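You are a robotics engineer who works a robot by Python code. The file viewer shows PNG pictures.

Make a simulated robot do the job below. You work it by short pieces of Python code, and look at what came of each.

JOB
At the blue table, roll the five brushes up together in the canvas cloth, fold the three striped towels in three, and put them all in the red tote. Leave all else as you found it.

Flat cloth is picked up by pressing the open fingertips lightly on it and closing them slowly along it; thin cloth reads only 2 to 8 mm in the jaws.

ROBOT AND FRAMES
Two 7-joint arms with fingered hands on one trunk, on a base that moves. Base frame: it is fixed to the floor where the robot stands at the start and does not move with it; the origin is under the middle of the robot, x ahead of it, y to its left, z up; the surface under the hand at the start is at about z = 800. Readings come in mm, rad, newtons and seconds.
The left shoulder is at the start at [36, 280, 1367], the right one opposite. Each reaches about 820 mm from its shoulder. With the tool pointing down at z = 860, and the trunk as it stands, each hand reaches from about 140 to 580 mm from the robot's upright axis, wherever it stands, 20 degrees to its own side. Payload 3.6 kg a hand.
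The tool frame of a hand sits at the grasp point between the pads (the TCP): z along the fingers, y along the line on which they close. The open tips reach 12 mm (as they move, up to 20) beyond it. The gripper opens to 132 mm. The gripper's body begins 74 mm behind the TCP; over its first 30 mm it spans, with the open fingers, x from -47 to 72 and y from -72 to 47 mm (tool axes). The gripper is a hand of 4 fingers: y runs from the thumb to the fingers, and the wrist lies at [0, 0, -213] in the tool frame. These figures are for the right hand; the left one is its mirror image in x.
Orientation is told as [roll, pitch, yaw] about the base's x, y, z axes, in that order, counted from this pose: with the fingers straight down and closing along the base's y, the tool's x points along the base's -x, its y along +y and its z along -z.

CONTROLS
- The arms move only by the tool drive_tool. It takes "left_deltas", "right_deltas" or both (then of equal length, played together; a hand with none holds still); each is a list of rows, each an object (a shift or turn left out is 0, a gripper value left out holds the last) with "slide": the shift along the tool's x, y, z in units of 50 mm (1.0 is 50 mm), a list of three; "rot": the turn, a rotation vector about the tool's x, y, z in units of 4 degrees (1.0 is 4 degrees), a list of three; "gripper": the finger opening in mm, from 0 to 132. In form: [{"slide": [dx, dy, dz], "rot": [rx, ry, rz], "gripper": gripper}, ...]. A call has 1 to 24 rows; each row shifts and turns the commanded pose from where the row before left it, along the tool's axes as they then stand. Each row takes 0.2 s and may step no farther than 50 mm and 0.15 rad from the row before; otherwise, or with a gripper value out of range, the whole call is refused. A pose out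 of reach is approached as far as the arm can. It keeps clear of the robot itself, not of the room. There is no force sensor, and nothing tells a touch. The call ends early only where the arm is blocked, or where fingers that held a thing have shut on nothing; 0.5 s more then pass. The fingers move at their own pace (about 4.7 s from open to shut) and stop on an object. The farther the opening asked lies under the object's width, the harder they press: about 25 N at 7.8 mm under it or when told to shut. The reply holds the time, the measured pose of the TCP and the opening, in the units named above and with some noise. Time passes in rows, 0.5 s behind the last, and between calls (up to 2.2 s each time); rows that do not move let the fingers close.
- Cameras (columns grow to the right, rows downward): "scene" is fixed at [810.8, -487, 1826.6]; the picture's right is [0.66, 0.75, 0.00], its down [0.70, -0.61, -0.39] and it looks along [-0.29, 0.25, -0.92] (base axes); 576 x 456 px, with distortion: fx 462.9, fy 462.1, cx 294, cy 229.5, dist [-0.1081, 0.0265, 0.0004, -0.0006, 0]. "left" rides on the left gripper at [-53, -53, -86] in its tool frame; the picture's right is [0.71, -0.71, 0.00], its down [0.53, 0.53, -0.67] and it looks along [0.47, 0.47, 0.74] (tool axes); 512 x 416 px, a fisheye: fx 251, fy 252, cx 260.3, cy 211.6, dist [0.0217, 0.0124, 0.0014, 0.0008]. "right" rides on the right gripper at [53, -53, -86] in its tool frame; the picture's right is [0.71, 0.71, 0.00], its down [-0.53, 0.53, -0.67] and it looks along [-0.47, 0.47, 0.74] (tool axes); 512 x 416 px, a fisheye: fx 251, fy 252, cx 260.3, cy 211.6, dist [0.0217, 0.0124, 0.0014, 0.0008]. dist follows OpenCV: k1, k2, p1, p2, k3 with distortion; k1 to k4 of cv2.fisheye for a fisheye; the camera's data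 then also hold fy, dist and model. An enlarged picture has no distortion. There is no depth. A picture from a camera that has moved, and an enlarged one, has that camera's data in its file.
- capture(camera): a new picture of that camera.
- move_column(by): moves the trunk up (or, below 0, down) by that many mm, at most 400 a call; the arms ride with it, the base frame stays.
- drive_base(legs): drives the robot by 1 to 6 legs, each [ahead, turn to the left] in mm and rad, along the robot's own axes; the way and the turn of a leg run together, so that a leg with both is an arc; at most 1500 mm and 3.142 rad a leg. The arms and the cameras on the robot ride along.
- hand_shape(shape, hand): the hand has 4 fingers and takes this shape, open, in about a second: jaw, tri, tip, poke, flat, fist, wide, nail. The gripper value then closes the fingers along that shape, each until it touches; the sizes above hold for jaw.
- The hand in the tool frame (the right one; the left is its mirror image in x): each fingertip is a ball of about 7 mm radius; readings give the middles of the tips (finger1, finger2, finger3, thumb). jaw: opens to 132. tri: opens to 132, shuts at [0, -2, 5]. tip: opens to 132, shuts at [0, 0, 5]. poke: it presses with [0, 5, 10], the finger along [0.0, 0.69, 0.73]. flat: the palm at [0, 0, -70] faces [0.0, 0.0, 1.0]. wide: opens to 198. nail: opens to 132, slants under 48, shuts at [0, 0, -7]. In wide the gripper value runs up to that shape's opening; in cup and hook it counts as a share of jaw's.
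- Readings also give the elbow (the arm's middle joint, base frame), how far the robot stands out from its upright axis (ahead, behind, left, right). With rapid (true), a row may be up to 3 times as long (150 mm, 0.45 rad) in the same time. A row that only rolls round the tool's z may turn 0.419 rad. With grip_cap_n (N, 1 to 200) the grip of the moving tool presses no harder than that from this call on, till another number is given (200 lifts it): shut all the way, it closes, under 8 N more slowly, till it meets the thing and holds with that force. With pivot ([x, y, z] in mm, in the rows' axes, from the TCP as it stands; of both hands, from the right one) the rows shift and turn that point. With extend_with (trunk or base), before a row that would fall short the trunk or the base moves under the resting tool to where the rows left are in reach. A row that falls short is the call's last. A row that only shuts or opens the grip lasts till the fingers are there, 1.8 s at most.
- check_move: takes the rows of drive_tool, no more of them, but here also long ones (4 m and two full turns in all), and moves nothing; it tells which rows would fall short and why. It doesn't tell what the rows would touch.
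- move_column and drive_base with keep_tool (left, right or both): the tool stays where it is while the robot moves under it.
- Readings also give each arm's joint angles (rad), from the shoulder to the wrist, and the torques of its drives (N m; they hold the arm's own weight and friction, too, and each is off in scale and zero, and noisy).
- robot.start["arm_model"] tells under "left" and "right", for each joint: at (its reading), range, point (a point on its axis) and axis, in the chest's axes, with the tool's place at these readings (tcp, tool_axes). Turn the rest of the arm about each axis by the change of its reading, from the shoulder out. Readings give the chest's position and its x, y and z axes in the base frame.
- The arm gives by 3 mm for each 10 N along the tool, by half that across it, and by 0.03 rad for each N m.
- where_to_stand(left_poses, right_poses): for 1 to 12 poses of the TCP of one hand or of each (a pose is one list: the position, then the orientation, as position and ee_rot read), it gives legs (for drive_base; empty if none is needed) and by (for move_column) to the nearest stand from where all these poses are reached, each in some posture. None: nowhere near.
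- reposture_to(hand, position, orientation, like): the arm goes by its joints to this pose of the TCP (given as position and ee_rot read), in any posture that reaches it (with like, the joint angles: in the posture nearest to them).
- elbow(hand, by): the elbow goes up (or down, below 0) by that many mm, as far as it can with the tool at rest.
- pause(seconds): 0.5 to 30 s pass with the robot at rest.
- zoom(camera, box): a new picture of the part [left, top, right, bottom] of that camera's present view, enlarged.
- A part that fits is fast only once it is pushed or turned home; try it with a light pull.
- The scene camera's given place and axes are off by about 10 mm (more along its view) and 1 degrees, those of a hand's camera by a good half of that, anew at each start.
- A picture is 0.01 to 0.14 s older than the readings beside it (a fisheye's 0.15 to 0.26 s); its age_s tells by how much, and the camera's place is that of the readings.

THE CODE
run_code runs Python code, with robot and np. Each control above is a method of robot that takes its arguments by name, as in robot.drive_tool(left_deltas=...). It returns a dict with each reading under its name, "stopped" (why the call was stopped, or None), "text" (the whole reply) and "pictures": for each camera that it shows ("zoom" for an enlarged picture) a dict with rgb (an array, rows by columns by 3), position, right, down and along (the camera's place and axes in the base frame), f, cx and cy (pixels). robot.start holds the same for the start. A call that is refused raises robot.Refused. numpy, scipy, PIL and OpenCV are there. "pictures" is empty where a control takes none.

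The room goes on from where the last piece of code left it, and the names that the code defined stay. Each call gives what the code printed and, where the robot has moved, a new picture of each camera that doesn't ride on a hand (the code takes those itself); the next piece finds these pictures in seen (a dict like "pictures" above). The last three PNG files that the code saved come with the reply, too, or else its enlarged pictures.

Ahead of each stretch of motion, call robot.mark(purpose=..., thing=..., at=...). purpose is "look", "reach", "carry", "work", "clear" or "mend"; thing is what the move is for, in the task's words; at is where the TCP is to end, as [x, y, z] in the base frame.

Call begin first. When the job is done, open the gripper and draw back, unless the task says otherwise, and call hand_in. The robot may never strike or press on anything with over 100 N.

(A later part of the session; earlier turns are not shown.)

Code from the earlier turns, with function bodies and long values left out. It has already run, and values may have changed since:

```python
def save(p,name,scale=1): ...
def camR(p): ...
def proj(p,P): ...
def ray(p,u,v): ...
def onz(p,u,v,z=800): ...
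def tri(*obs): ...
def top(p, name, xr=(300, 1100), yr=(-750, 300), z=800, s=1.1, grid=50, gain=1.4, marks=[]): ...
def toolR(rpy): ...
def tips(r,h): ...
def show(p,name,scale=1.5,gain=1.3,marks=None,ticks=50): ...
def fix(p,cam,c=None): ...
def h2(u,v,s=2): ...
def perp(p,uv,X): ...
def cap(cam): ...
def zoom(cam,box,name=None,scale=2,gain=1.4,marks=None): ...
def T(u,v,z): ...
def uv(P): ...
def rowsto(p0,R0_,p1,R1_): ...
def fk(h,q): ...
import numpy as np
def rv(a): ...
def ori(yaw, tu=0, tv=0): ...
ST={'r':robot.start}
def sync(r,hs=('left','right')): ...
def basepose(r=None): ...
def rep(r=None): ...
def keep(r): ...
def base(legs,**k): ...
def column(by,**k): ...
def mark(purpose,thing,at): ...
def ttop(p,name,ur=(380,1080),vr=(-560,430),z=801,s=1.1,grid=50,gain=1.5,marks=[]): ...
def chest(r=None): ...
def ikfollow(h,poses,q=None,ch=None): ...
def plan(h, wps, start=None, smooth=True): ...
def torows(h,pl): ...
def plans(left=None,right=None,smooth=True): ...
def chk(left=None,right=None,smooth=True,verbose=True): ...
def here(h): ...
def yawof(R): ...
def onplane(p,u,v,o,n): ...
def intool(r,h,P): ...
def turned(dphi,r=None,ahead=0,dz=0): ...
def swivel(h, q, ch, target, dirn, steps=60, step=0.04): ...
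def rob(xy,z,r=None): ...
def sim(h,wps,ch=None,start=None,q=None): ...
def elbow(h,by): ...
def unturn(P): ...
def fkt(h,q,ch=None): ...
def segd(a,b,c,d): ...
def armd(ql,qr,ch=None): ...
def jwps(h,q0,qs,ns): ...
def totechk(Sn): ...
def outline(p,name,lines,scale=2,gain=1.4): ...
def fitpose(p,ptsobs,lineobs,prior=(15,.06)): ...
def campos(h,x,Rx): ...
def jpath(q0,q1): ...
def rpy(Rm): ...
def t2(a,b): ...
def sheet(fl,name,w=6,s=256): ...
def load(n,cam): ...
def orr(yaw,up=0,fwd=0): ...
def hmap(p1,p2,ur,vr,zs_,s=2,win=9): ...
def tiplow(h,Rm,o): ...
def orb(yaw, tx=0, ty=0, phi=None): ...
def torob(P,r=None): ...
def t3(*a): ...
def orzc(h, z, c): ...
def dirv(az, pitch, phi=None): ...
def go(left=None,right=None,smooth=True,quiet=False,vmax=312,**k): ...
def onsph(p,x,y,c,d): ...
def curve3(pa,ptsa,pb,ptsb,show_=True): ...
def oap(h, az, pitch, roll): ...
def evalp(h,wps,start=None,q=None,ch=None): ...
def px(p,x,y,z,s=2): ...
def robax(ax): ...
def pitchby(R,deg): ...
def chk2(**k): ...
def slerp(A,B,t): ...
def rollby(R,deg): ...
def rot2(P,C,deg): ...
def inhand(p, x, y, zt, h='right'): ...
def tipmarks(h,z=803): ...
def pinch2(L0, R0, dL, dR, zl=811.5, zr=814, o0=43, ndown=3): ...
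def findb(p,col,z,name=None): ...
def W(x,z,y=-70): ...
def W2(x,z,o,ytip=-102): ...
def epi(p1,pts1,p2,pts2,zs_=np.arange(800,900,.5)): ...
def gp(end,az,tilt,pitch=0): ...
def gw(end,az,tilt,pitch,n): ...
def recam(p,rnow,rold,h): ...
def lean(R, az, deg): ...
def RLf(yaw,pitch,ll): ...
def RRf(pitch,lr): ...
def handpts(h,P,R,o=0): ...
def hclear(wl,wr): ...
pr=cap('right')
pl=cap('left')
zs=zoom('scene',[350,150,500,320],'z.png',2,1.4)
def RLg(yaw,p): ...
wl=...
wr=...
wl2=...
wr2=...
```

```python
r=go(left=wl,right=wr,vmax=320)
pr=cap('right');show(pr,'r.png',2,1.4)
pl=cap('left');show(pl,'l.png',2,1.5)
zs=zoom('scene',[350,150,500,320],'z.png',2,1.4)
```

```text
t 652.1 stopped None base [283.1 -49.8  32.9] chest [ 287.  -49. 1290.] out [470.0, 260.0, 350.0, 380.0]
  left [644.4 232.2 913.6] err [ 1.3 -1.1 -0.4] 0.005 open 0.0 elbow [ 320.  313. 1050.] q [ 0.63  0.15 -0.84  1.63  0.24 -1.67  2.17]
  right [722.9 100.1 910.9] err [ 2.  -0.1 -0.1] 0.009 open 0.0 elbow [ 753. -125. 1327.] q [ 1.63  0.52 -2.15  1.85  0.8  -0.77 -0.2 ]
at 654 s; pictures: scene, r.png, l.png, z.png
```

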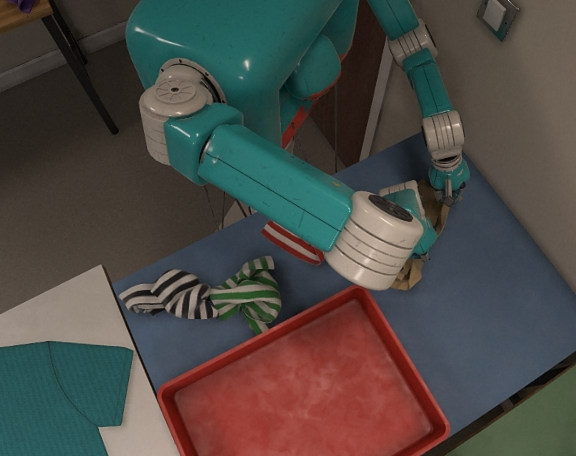

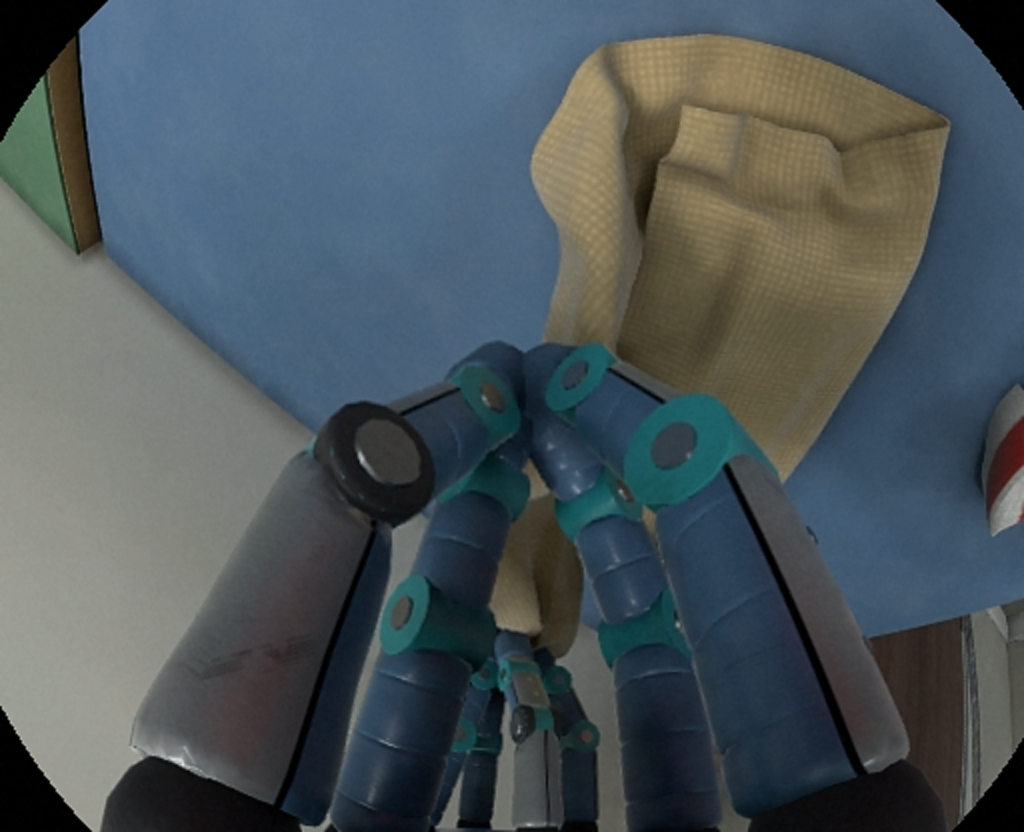

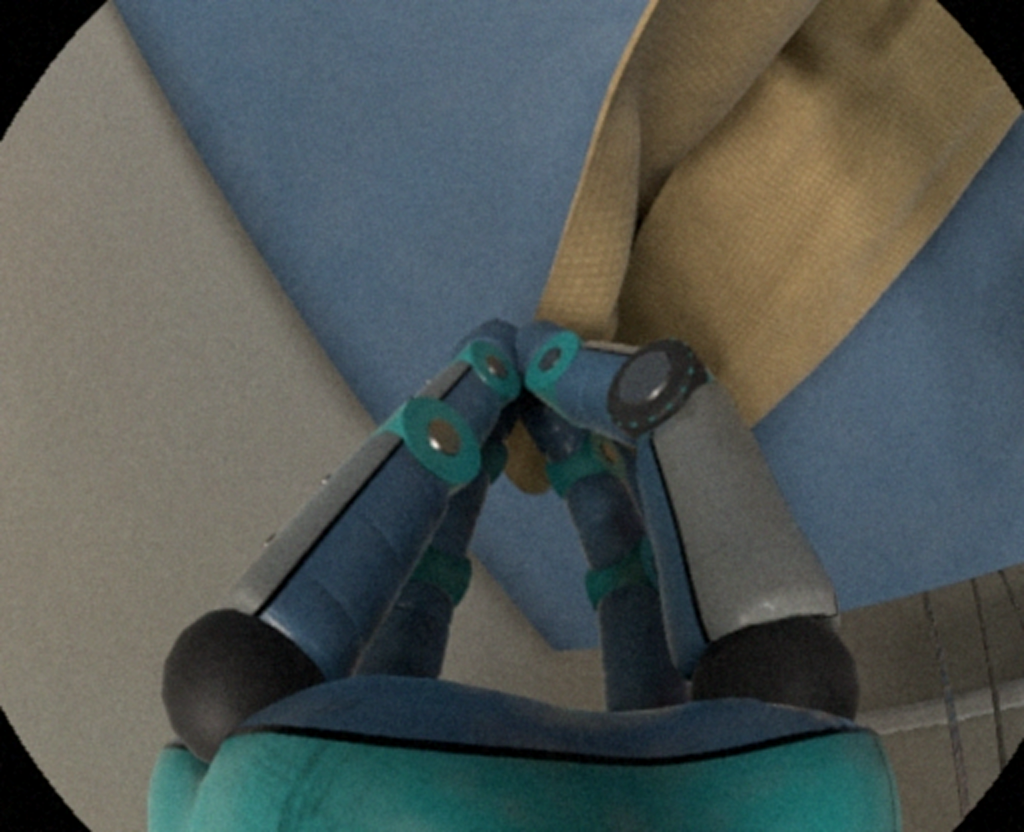

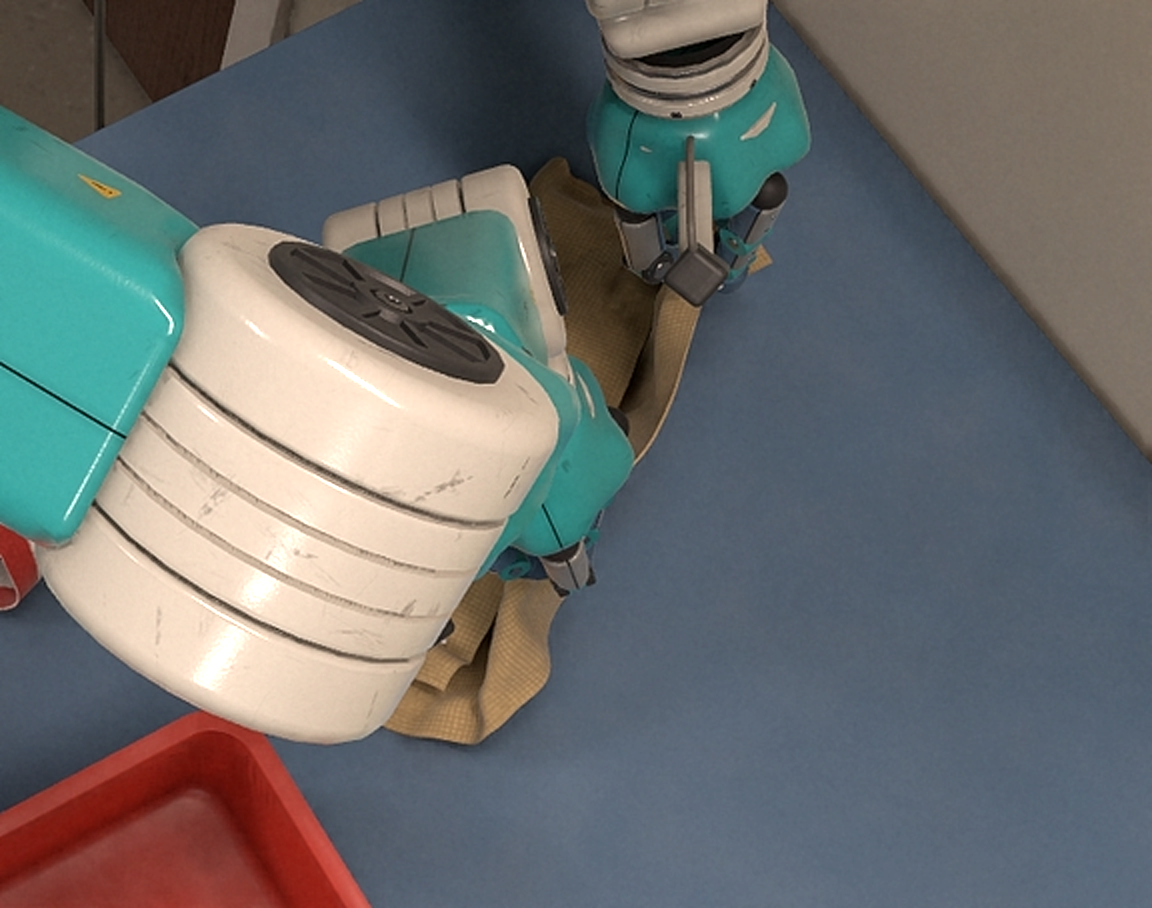

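```python
print('fold R',[torob(px(pr,x,y,815)).round(1)[:2] for x,y in [(948,122),(925,250),(870,350),(790,475)]])
print('fold L',[torob(px(pl,x,y,815)).round(1)[:2] for x,y in [(1020,118),(930,240),(850,335),(755,427)]])
print('inner edge R',[torob(px(pr,x,y,z)).round(1)[:2] for x,y,z in [(683,107,808),(658,165,812),(645,240,816),(620,340,818)]])
print('inner edge L',[torob(px(pl,x,y,z)).round(1)[:2] for x,y,z in [(810,15,818),(690,155,818),(640,225,818),(618,330,818)]])
print('mid hem',torob(t3((zs,672,400),(pl,612,85))).round(1))
```

```text
fold R [array([ 367.4, -170. ]), array([ 360. , -131.5]), array([362.7, -90.9]), array([366.9, -19. ])]
fold L [array([360.7, -92.6]), array([364.1, -37. ]), array([367.6,   9.3]), array([374.6,  63.4])]
inner edge R [array([ 442.3, -153.3]), array([ 447.4, -134.2]), array([ 448.1, -109. ]), array([452. , -66.9])]
inner edge L [array([439., -77.]), array([451.9, -14.5]), array([455.9,  16.4]), array([444.2,  57.2])]
uv [689. 185. 899.] rob [469. -24. 899.] [0.8, 0.8]
mid hem [468.8 -23.6 898.9]
at 654 s; pictures: none, as the robot has not moved
```

```python
def RRy(yaw,p,lr): return lean(pitchby(orb(yaw),p),-90,lr)
wl2=[(rob((411,47),902),RLg(343,-28),2),(rob((383,48),876),RLg(349,-32),2),(rob((369,48),848),RLg(353,-35),2),(rob((365,48),831),RLg(355,-35),2)]
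wr2=[(rob((405,-117),900),RRy(38,-30,5),2),(rob((378,-118),874),RRy(32,-35,5),2),(rob((363,-118),847),RRy(27,-38,5),2),(rob((358,-118),831),RRy(25,-38,5),2)]
for h,w in (('left',wl2),('right',wr2)):
    Q,E,err=evalp(h,w);print(h,Q[-1].round(2),E[:,1].max(),Q[:,5].min(),err)
print(chk2(left=wl2,right=wr2),hclear(wl2,wr2))
A_,ra=handpts('right',wr2[-1][0],wr2[-1][1]);print('cam',uv(A_[0]).round(),'lowest',(A_[:,2]-ra).min())
r=go(left=wl2,right=wr2,vmax=320)
pr=cap('right');show(pr,'r.png',2,1.4)
pl=cap('left');show(pl,'l.png',2,1.5)
zs=zoom('scene',[350,150,500,320],'z.png',2,1.4)
```

```text
left [ 0.26  0.19 -1.06  1.76 -0.24 -1.45  2.64] 309.59708249001676 -1.6806886100325413 0.03526620282558943
right [ 1.2   0.42 -2.13  1.95  0.18 -1.33  0.43] -131.97053050232142 -1.3294421124828082 0.029483740094429226
['every row is in reach'] [41, 51, 49, 48]
cam [627. -57. 877.] lowest 810.0694477473642
t 658.4 stopped None base [283.1 -49.8  32.9] chest [ 287.  -50. 1290.] out [400.0, 260.0, 370.0, 400.0]
  left [564.4 185.4 834.6] err [ 1.  -3.4  3.6] 0.011 open 0.0 elbow [217. 276. 995.] q [ 0.27  0.19 -1.07  1.78 -0.24 -1.46  2.65]
  right [649.7  46.2 831.1] err [2.  0.5 0.1] 0.005 open 0.0 elbow [ 740. -151. 1186.] q [ 1.2   0.43 -2.13  1.95  0.18 -1.32  0.43]
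at 658 s; pictures: scene, r.png, l.png, z.png
```

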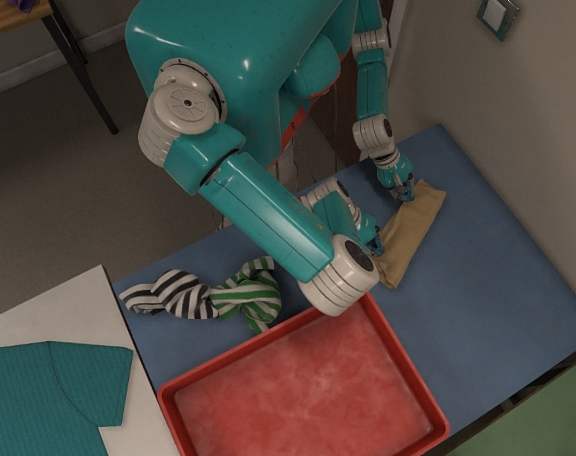

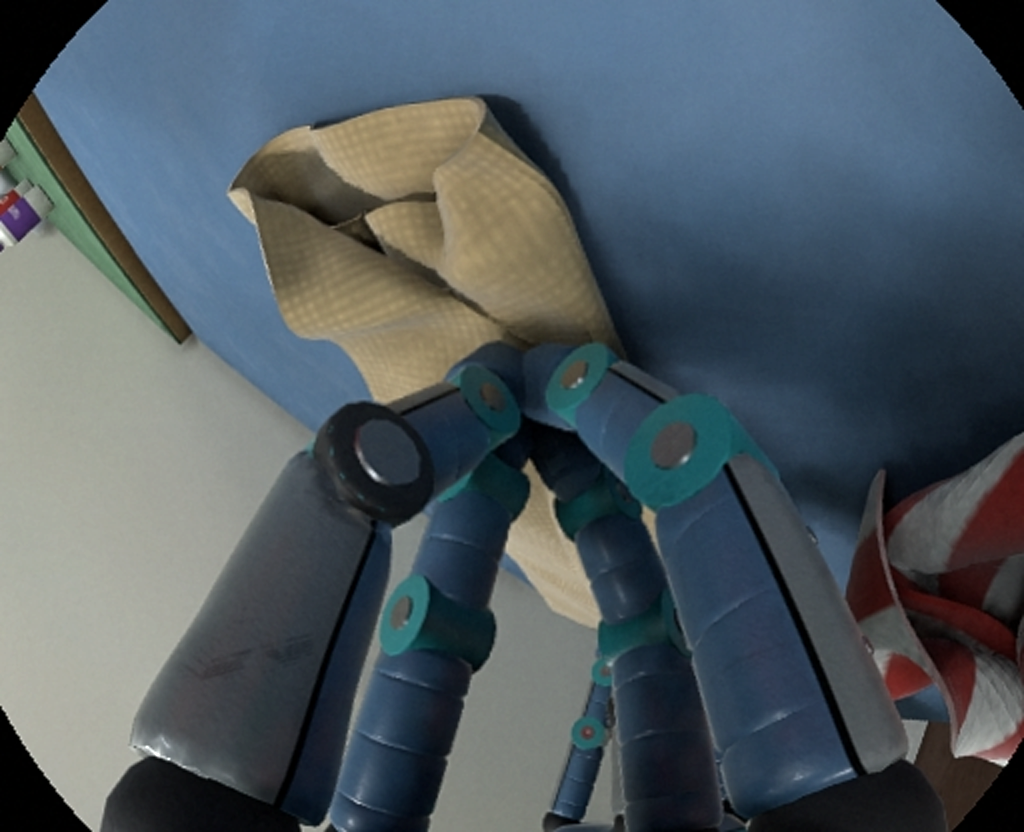

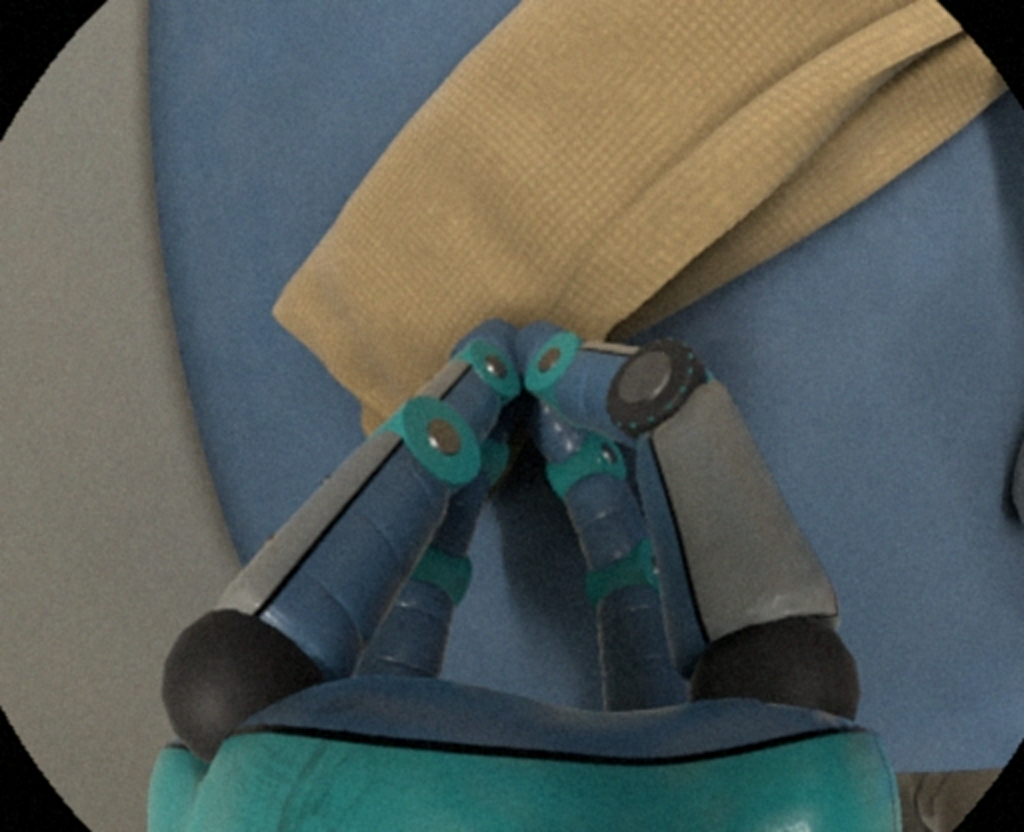

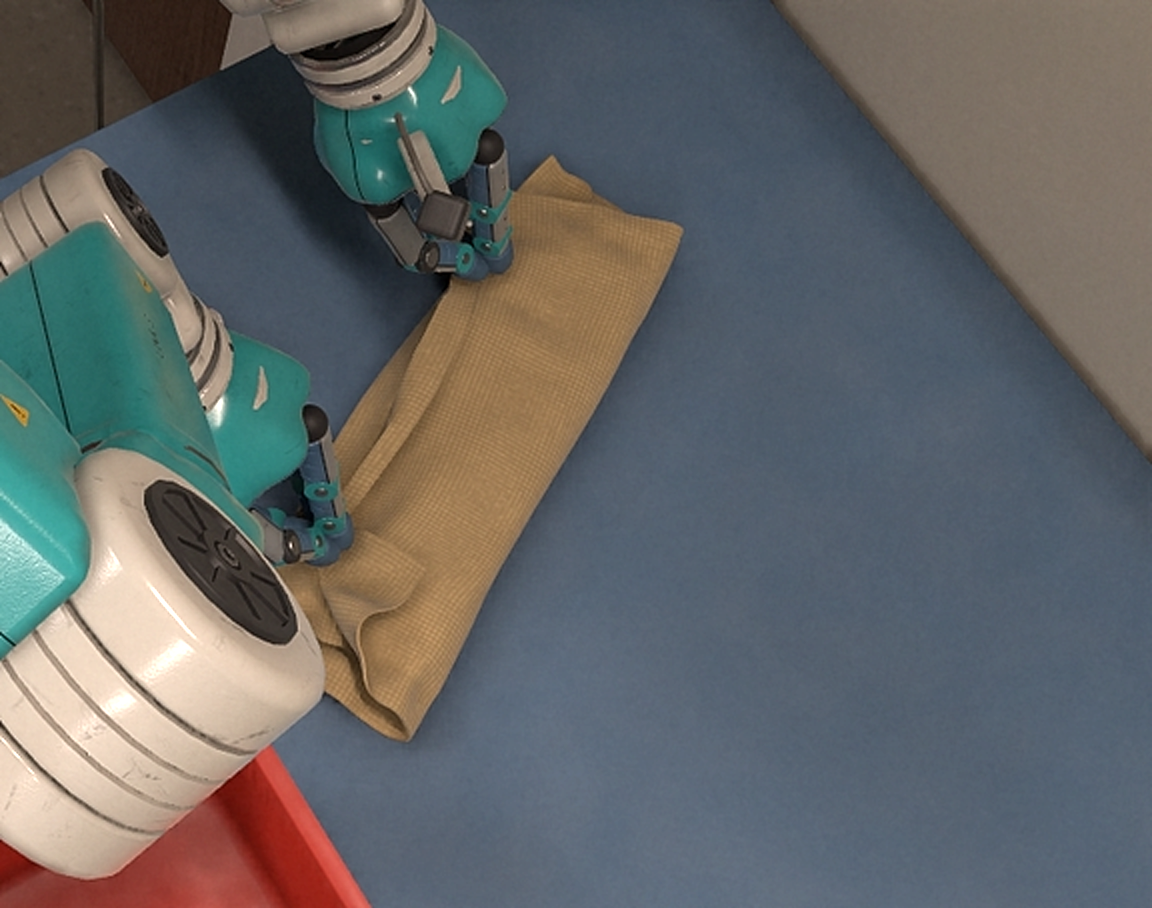

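```python
mark('clear','canvas roll',rob((345,-118),850))
r=go(left=[(rob((361,48),835),None,1),(None,None,1,26)],right=[(rob((354,-118),829),None,1),(None,None,1,28)],smooth=False)
wl=[(rob((346,50),836),RLg(355,-35),2,30),(rob((350,72),868),RLg(350,-25),3,40)]
wr=[(rob((338,-120),829),RRy(25,-38,5),2,32),(rob((345,-125),872),RRy(35,-30,0),3,42)]
for h,w in (('left',wl),('right',wr)):
    Q,E,err=evalp(h,w);print(h,Q[-1].round(2),E[:,1].max(),Q[:,5].min(),err)
r=go(left=wl,right=wr,vmax=320)
pr=cap('right');show(pr,'r.png',2,1.4)
pl=cap('left');show(pl,'l.png',2,1.5)
zs=zoom('scene',[360,170,470,300],'z.png',2,1.4)
```

```text
t 660.4 stopped None base [283.1 -49.8  32.9] chest [ 287.  -50. 1290.] out [400.0, 260.0, 370.0, 400.0]
  left [561.2 185.9 834.7] err [ 1.1 -0.7 -0.3] 0.004 open 26.6 elbow [215. 275. 994.] q [ 0.26  0.19 -1.07  1.78 -0.24 -1.48  2.65]
  right [646.6  44.1 829.2] err [2.2 0.6 0.2] 0.005 open 28.6 elbow [ 738. -151. 1183.] q [ 1.19  0.43 -2.13  1.96  0.18 -1.33  0.43]
left [ 0.31  0.24 -0.97  1.94 -0.   -1.68  2.47] 297.60386942273163 -1.6753719307520856 0.0325739686903485
right [ 1.38  0.44 -2.12  2.09  0.47 -1.29  0.2 ] -129.23616861366355 -1.3838529017524372 0.0448415994254913
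t 662.0 stopped None base [283.1 -49.8  32.9] chest [ 287.  -50. 1289.] out [420.0, 260.0, 380.0, 390.0]
  left [539.3 199.7 867.5] err [ 1.5 -1.2 -0.5] 0.006 open 40.7 elbow [214. 283. 995.] q [ 0.26  0.2  -0.92  1.94 -0.04 -1.68  2.4 ]
  right [642.2  32.9 872.2] err [1.6 0.1 0.2] 0.007 open 42.1 elbow [ 750. -133. 1242.] q [ 1.38  0.46 -2.11  2.09  0.47 -1.28  0.19]
at 662 s; pictures: scene, r.png, l.png, z.png
```

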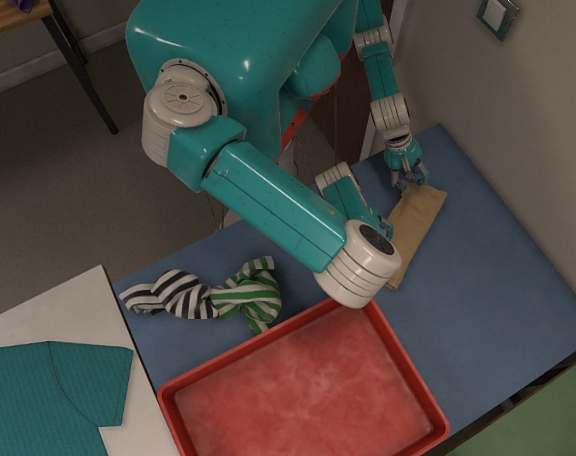

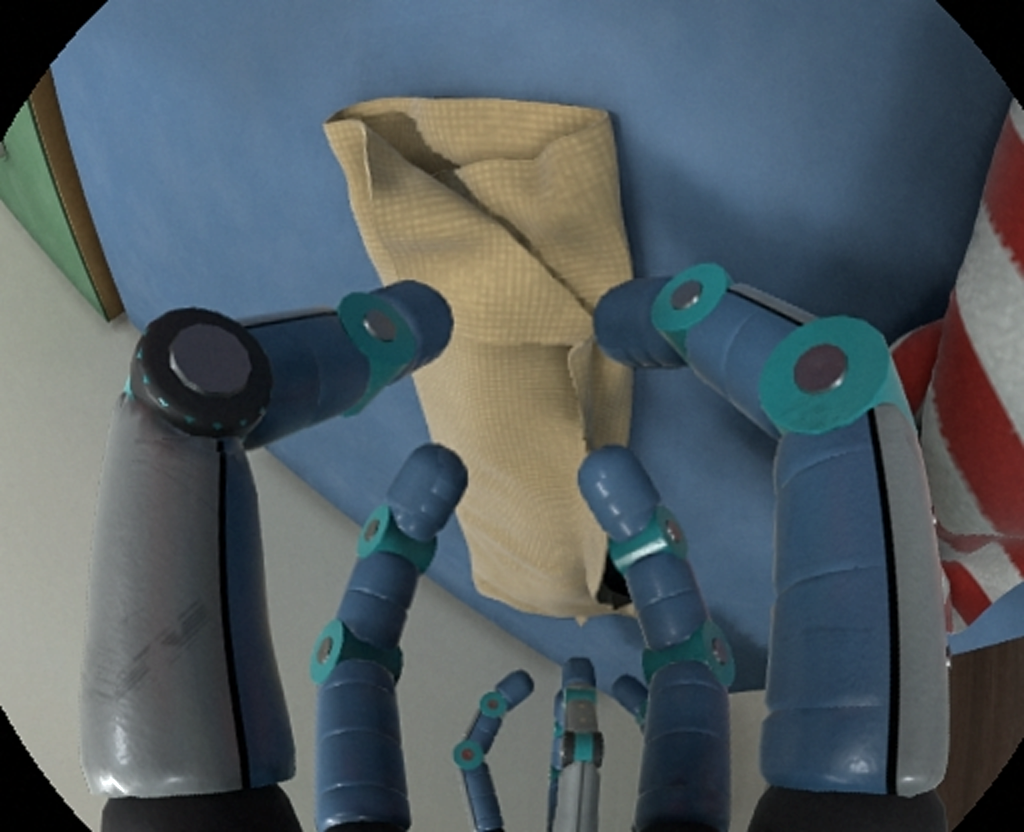

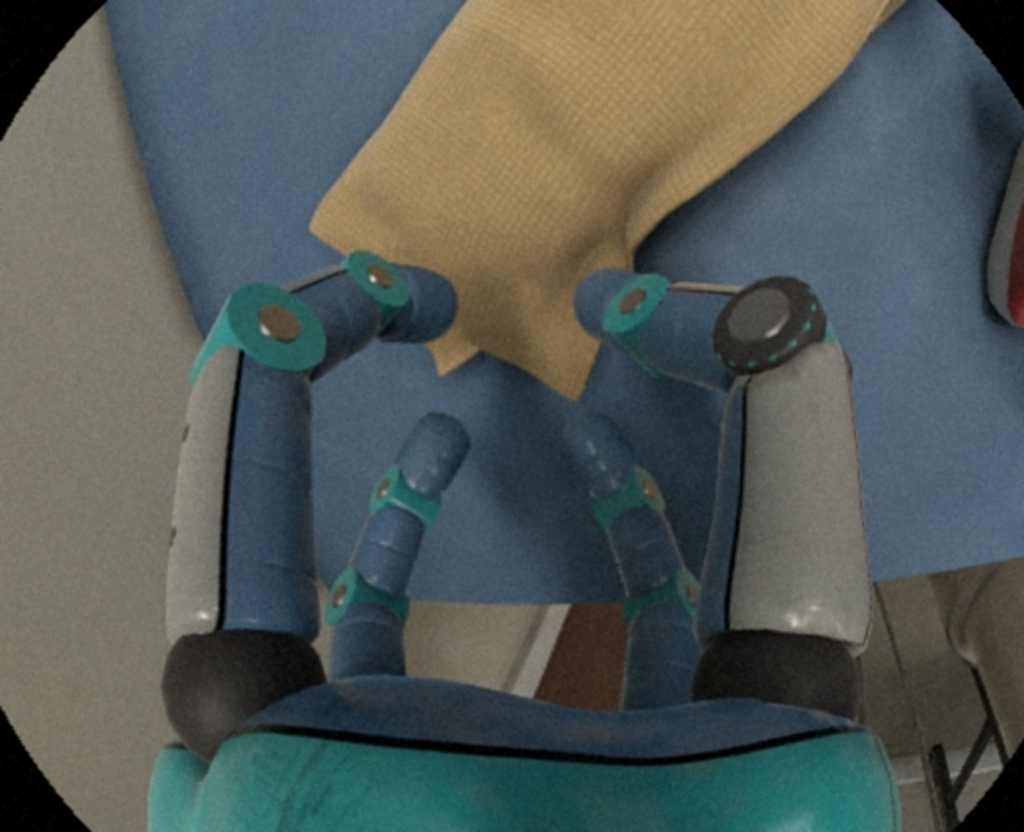

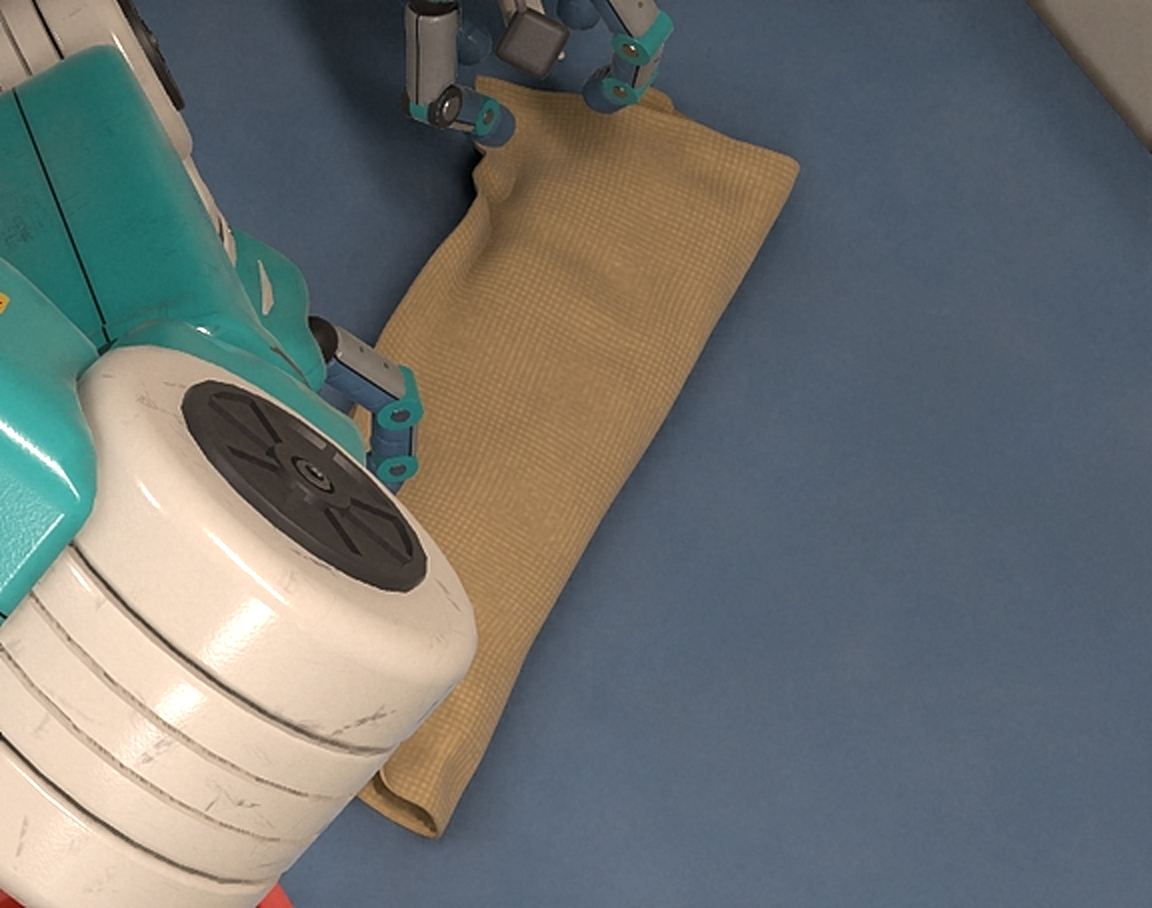

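```python
def P2(p,pts_): return [tuple(torob(px(p,x,y,z)).round()[:2].astype(int).tolist()) for x,y,z in pts_]
print('far side S',P2(zs,[(800,163,808),(730,300,812),(650,450,812),(575,570,812),(525,660,812),(440,837,808)]))
print('near side S',P2(zs,[(478,77,803),(473,175,812),(440,250,818),(385,330,820)]))
print('left end S',P2(zs,[(560,92,806),(660,90,806),(720,135,806)]))
print('L cam',P2(pl,[(310,230,808),(440,375,806),(483,351,808),(578,401,803),(635,262,810),(660,220,815),(780,125,820),(880,30,820)]))
print('R cam end',P2(pr,[(325,125,810),(380,98,803),(500,100,803),(610,113,806)]))
print('R cam near',P2(pr,[(620,190,810),(633,270,810),(632,400,810)]))
print('R cam diag',P2(pr,[(363,122,822),(445,180,818),(520,240,822),(595,312,824),(570,348,828),(450,340,832),(585,440,828)]))
print('R cam inner edge',P2(pr,[(460,168,812),(535,158,812),(575,135,808)]))
zr=zoom('right',[150,30,340,220],'r.png',2,1.5)
```

```text
far side S [(455, 113), (452, 46), (449, -21), (443, -75), (440, -113), (440, -183)]
near side S [(337, 93), (351, 49), (353, 13), (348, -27)]
left end S [(366, 100), (398, 118), (425, 111)]
L cam [(456, 112), (379, 122), (371, 101), (334, 93), (352, 42), (354, 28), (348, -14), (345, -53)]
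R cam end [(451, -178), (429, -182), (384, -175), (352, -170)]
R cam near [(349, -151), (347, -128), (349, -81)]
R cam diag [(419, -178), (398, -156), (374, -140), (353, -122), (360, -112), (399, -110), (358, -77)]
R cam inner edge [(396, -158), (371, -160), (361, -165)]
at 662 s; pictures: r.png
```

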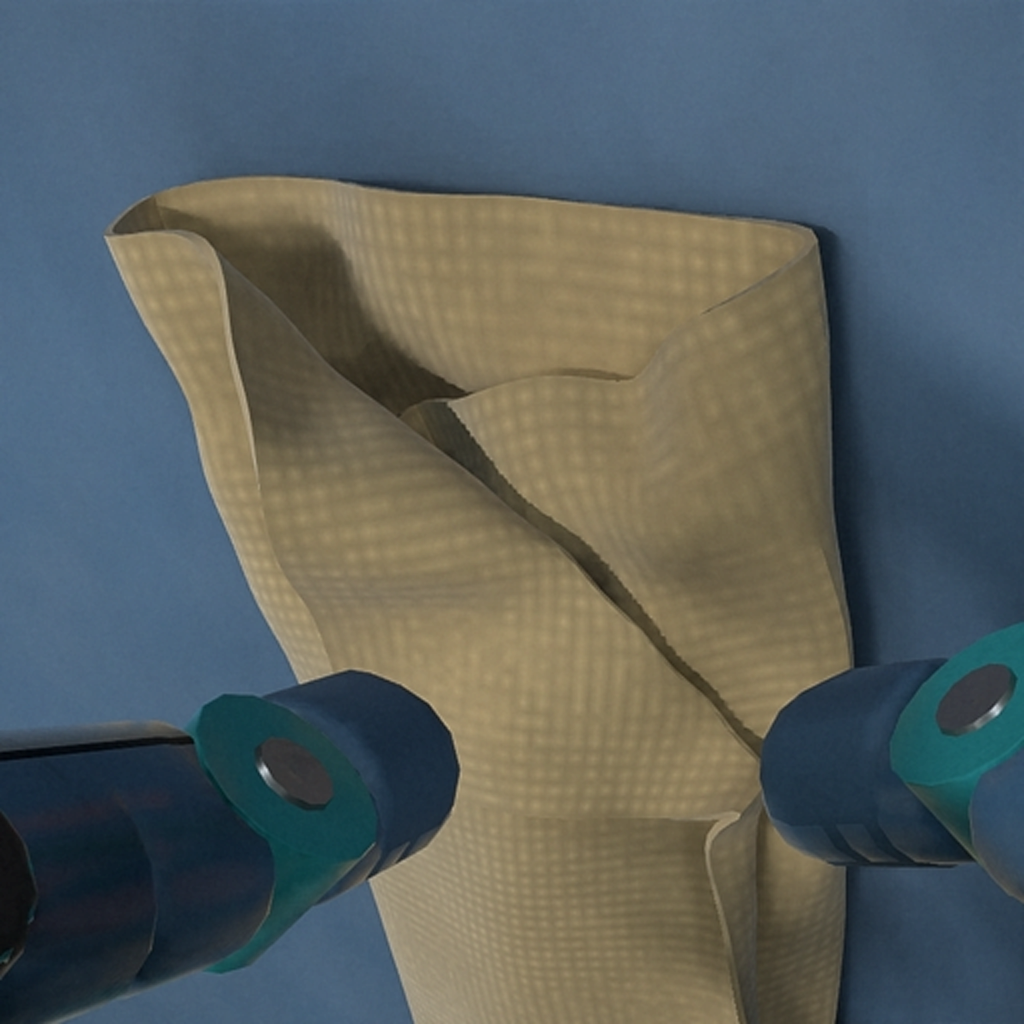

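```python
for yaw,p,ll in ((315,-6,0),(315,-8,-6),(405,-6,0),(360,-6,0)):
    Rl_=lean(pitchby(orb(yaw),p),90,ll)
    wl=[(rob((372,105),850),slerp(RLg(350,-25),Rl_,.8),6,44),(rob((378,111),814),Rl_,3,44),(rob((378,135),822),Rl_,3)]
    Q,E,err=evalp('left',wl);print(yaw,p,ll,Q[-1].round(2),E[:,1].round(),Q[:,5].min().round(2),round(err,2))
print(basepose())
```

```text
315 -6 0 [ 0.45  0.39 -0.87  1.7   0.5  -1.6   1.76] [295. 307. 317. 326. 333. 339. 341. 340. 342. 345. 350. 356.] -1.68 0.03
315 -8 -6 [ 0.47  0.35 -0.92  1.68  0.41 -1.67  1.8 ] [294. 305. 314. 322. 328. 333. 334. 333. 334. 337. 342. 349.] -1.74 0.03
405 -6 0 [ 0.18  0.01 -0.43  1.68  0.04 -1.74  2.84] [274. 266. 258. 249. 241. 233. 229. 225. 222. 225. 228. 233.] -1.79 0.03
360 -6 0 [ 0.3   0.21 -0.64  1.69  0.28 -1.7   2.31] [285. 286. 288. 288. 288. 288. 287. 286. 286. 289. 293. 298.] -1.76 0.03
(np.float64(283.0915363732986), np.float64(-49.77129728875258), np.float64(32.91188906568347))
at 662 s; pictures: none, as the robot has not moved
```

```python
RL4=pitchby(orb(403),-6)
RR4=lean(pitchby(orb(45),-5),90,28)
wl=[(rob((366,98),860),slerp(RLg(350,-25),RL4,.6),5,44),(rob((378,110),836),RL4,4,44)]
wr=[(rob((395,-150),872),slerp(RRy(35,-30,0),RR4,.7),5,42),(rob((420,-178),858),RR4,4,40)]
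for h,w in (('left',wl),('right',wr)):
    Q,E,err=evalp(h,w);print(h,Q[-1].round(2),E[:,1].max(),Q[:,5].min(),err)
print(chk2(left=wl,right=wr),hclear(wl,wr))
def toteclear(h,P,R,o=0):
    A_,ra=handpts(h,P,R,o);best=1e9
    for a_,r_ in zip(A_,ra):
        u_,v_,z_=uv(a_);du=max(703-u_,0,u_-1058);dv=max(-527-v_,0,v_+44)
        if du==0 and dv==0: dh=min(u_-703,1058-u_,v_+527,-44-v_)-12;dh=max(dh,0)
        else: dh=np.hypot(du,dv)
        best=min(best,np.hypot(dh,max(z_-891,0))-r_)
    return round(float(best))
for x in (420,390,360,335):
    P_=rob((x,-178),838);print(x,toteclear('right',P_,RR4,40),[torob(a_).round() for a_ in handpts('right',P_,RR4,40)[0][5::4]])
mark('reach','canvas roll (both ends)',rob((378,110),814))
r=go(left=wl,right=wr)
pr=cap('right');show(pr,'r.png',2,1.4)
pl=cap('left');show(pl,'l.png',2,1.5,marks=tipmarks('left',806))
zs=zoom('scene',[360,170,470,300],'z.png',2,1.4)
```

```text
left [ 0.21 -0.03 -0.47  1.68  0.02 -1.78  2.85] 275.1517055924835 -1.7963226501075502 0.027817546713602974
right [ 1.49  0.3  -2.12  1.45  1.44 -1.2  -0.82] -79.86134626836572 -1.219308809273471 0.034005490486209065
['every row is in reach'] [64, 84]
420 15 [array([ 401., -198.,  841.]), array([ 401., -164.,  823.]), array([ 439., -163.,  826.]), array([ 439., -196.,  844.])]
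390 9 [array([ 371., -198.,  841.]), array([ 371., -164.,  823.]), array([ 409., -163.,  826.]), array([ 409., -196.,  844.])]
360 21 [array([ 341., -198.,  841.]), array([ 341., -164.,  823.]), array([ 379., -163.,  826.]), array([ 379., -196.,  844.])]
335 14 [array([ 316., -198.,  841.]), array([ 316., -164.,  823.]), array([ 354., -163.,  826.]), array([ 354., -196.,  844.])]
t 665.0 stopped None base [283.1 -49.8  32.9] chest [ 287.  -49. 1290.] out [470.0, 260.0, 340.0, 350.0]
  left [541.6 247.1 835. ] err [ 0.9 -0.9 -1. ] 0.008 open 44.5 elbow [241. 197. 991.] q [ 0.17 -0.12 -0.39  1.68 -0.08 -1.78  2.75]
  right [734.4  29.3 857.5] err [ 2.   0.3 -0.5] 0.007 open 41.0 elbow [ 725.  -81. 1264.] q [ 1.5   0.3  -2.12  1.46  1.44 -1.19 -0.83]
at 665 s; pictures: scene, r.png, l.png, z.png
```

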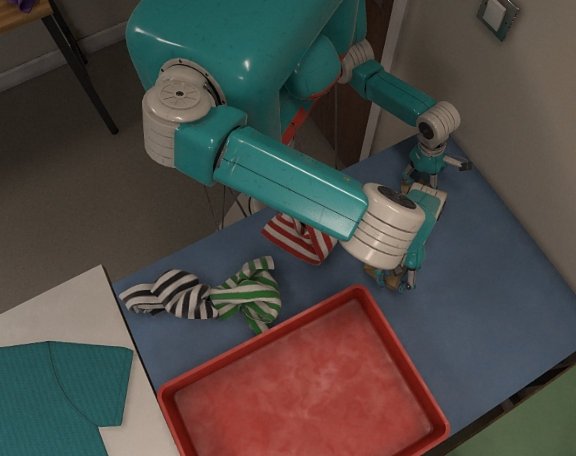

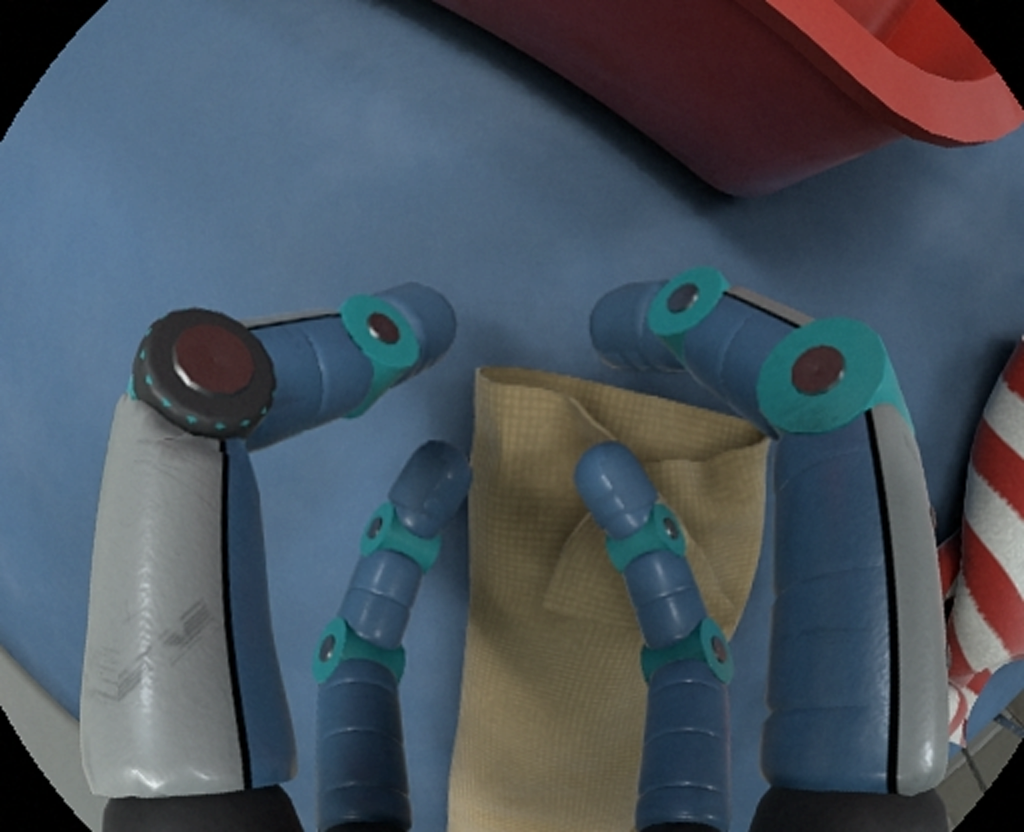

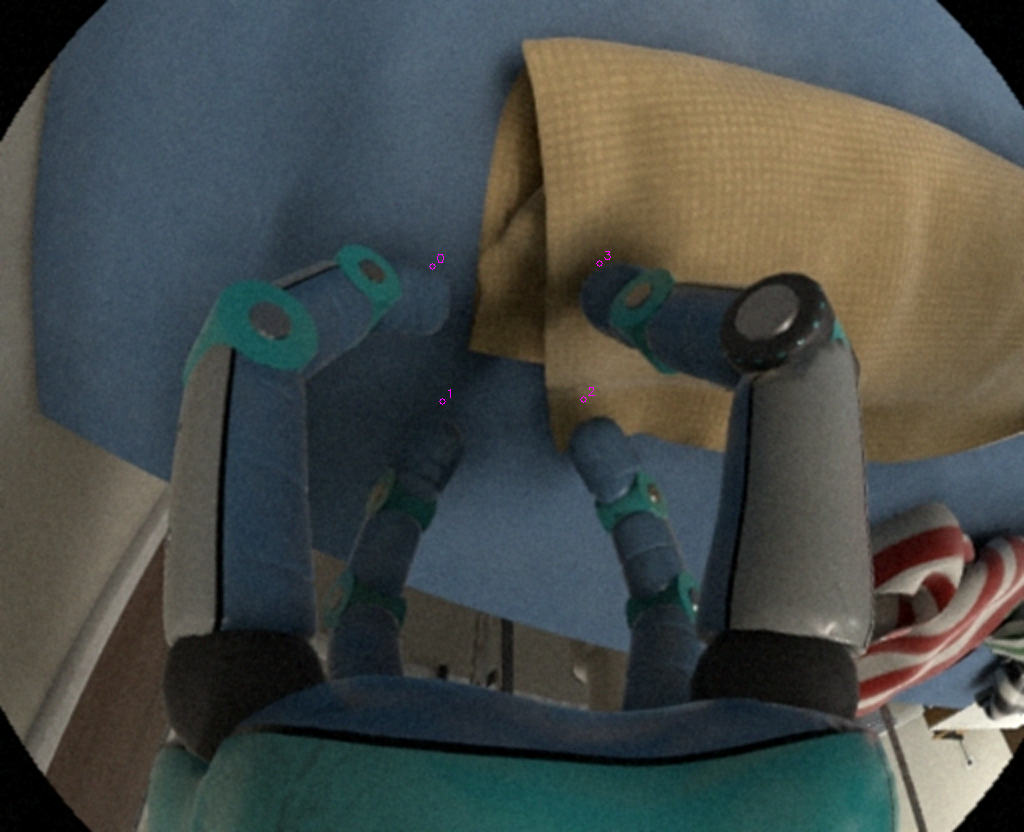

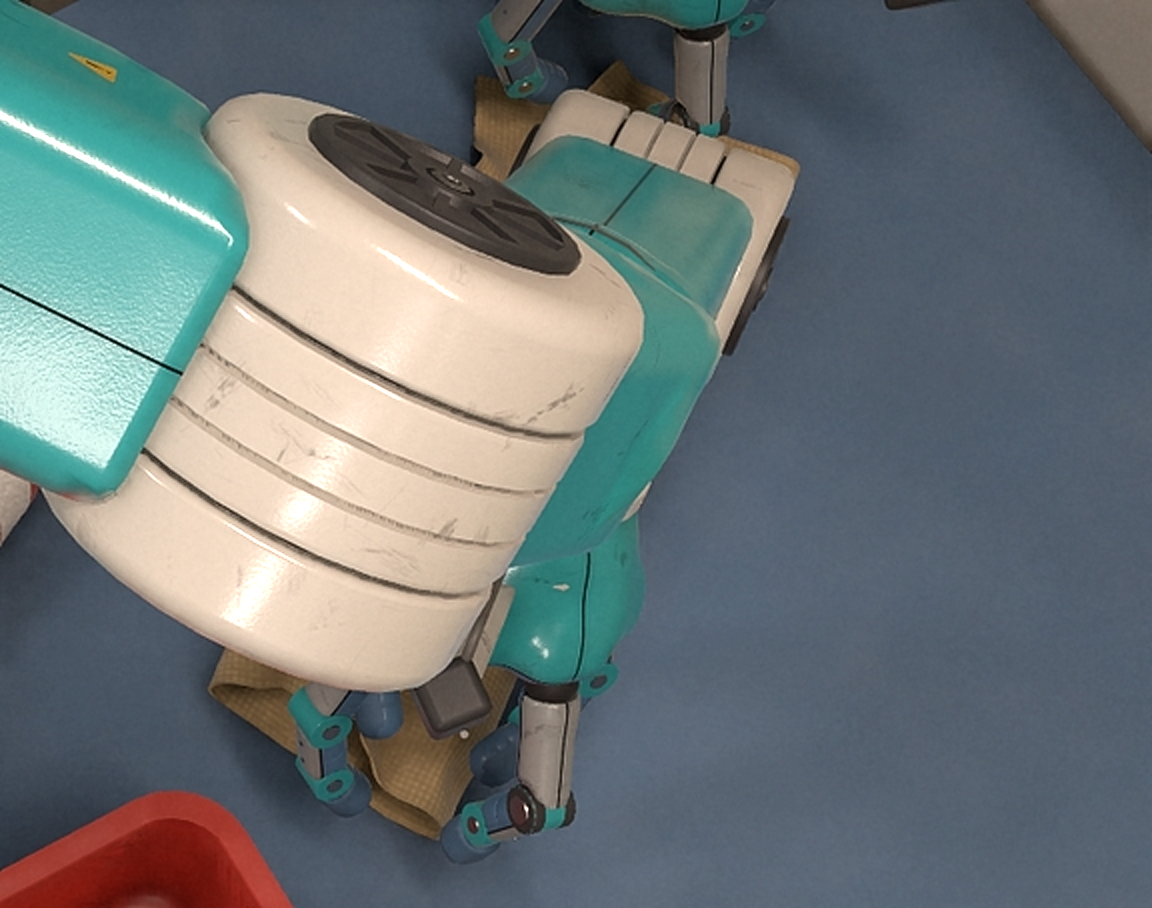

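```python
print(P2(pl,[(525,42,812),(542,185,818),(545,362,810),(556,450,803),(472,350,805),(540,362,806)]))
r=go(left=[(rob((378,107.5),814),RL4,3,44),(None,None,1,0)],smooth=False,grip_cap_n=8)
pr=cap('right');show(pr,'r.png',2,1.4)
pl=cap('left');show(pl,'l.png',2,1.5)
print([torob(t).round(1) for t in tips(ST['r'],'left')])
```

```text
[(451, 104), (420, 101), (373, 101), (337, 97), (375, 120), (371, 102)]
t 668.6 stopped None base [283.1 -49.8  32.9] chest [ 287.  -50. 1290.] out [470.0, 260.0, 340.0, 350.0]
  left [543.6 244.8 815.9] err [ 1.6 -1.   1.9] 0.007 open 0.0 elbow [239. 195. 991.] q [ 0.17 -0.12 -0.39  1.62 -0.09 -1.71  2.75]
  right [734.3  29.2 857.8] err [ 1.9  0.2 -0.2] 0.007 open 41.0 elbow [ 725.  -81. 1264.] q [ 1.5   0.3  -2.12  1.46  1.44 -1.19 -0.83]
[array([382.1, 107.9, 808.1]), array([375.2, 110.9, 808.4]), array([373.1,  99.5, 809.2]), array([386.5,  97.6, 810.2])]
at 669 s; pictures: scene, r.png, l.png
```

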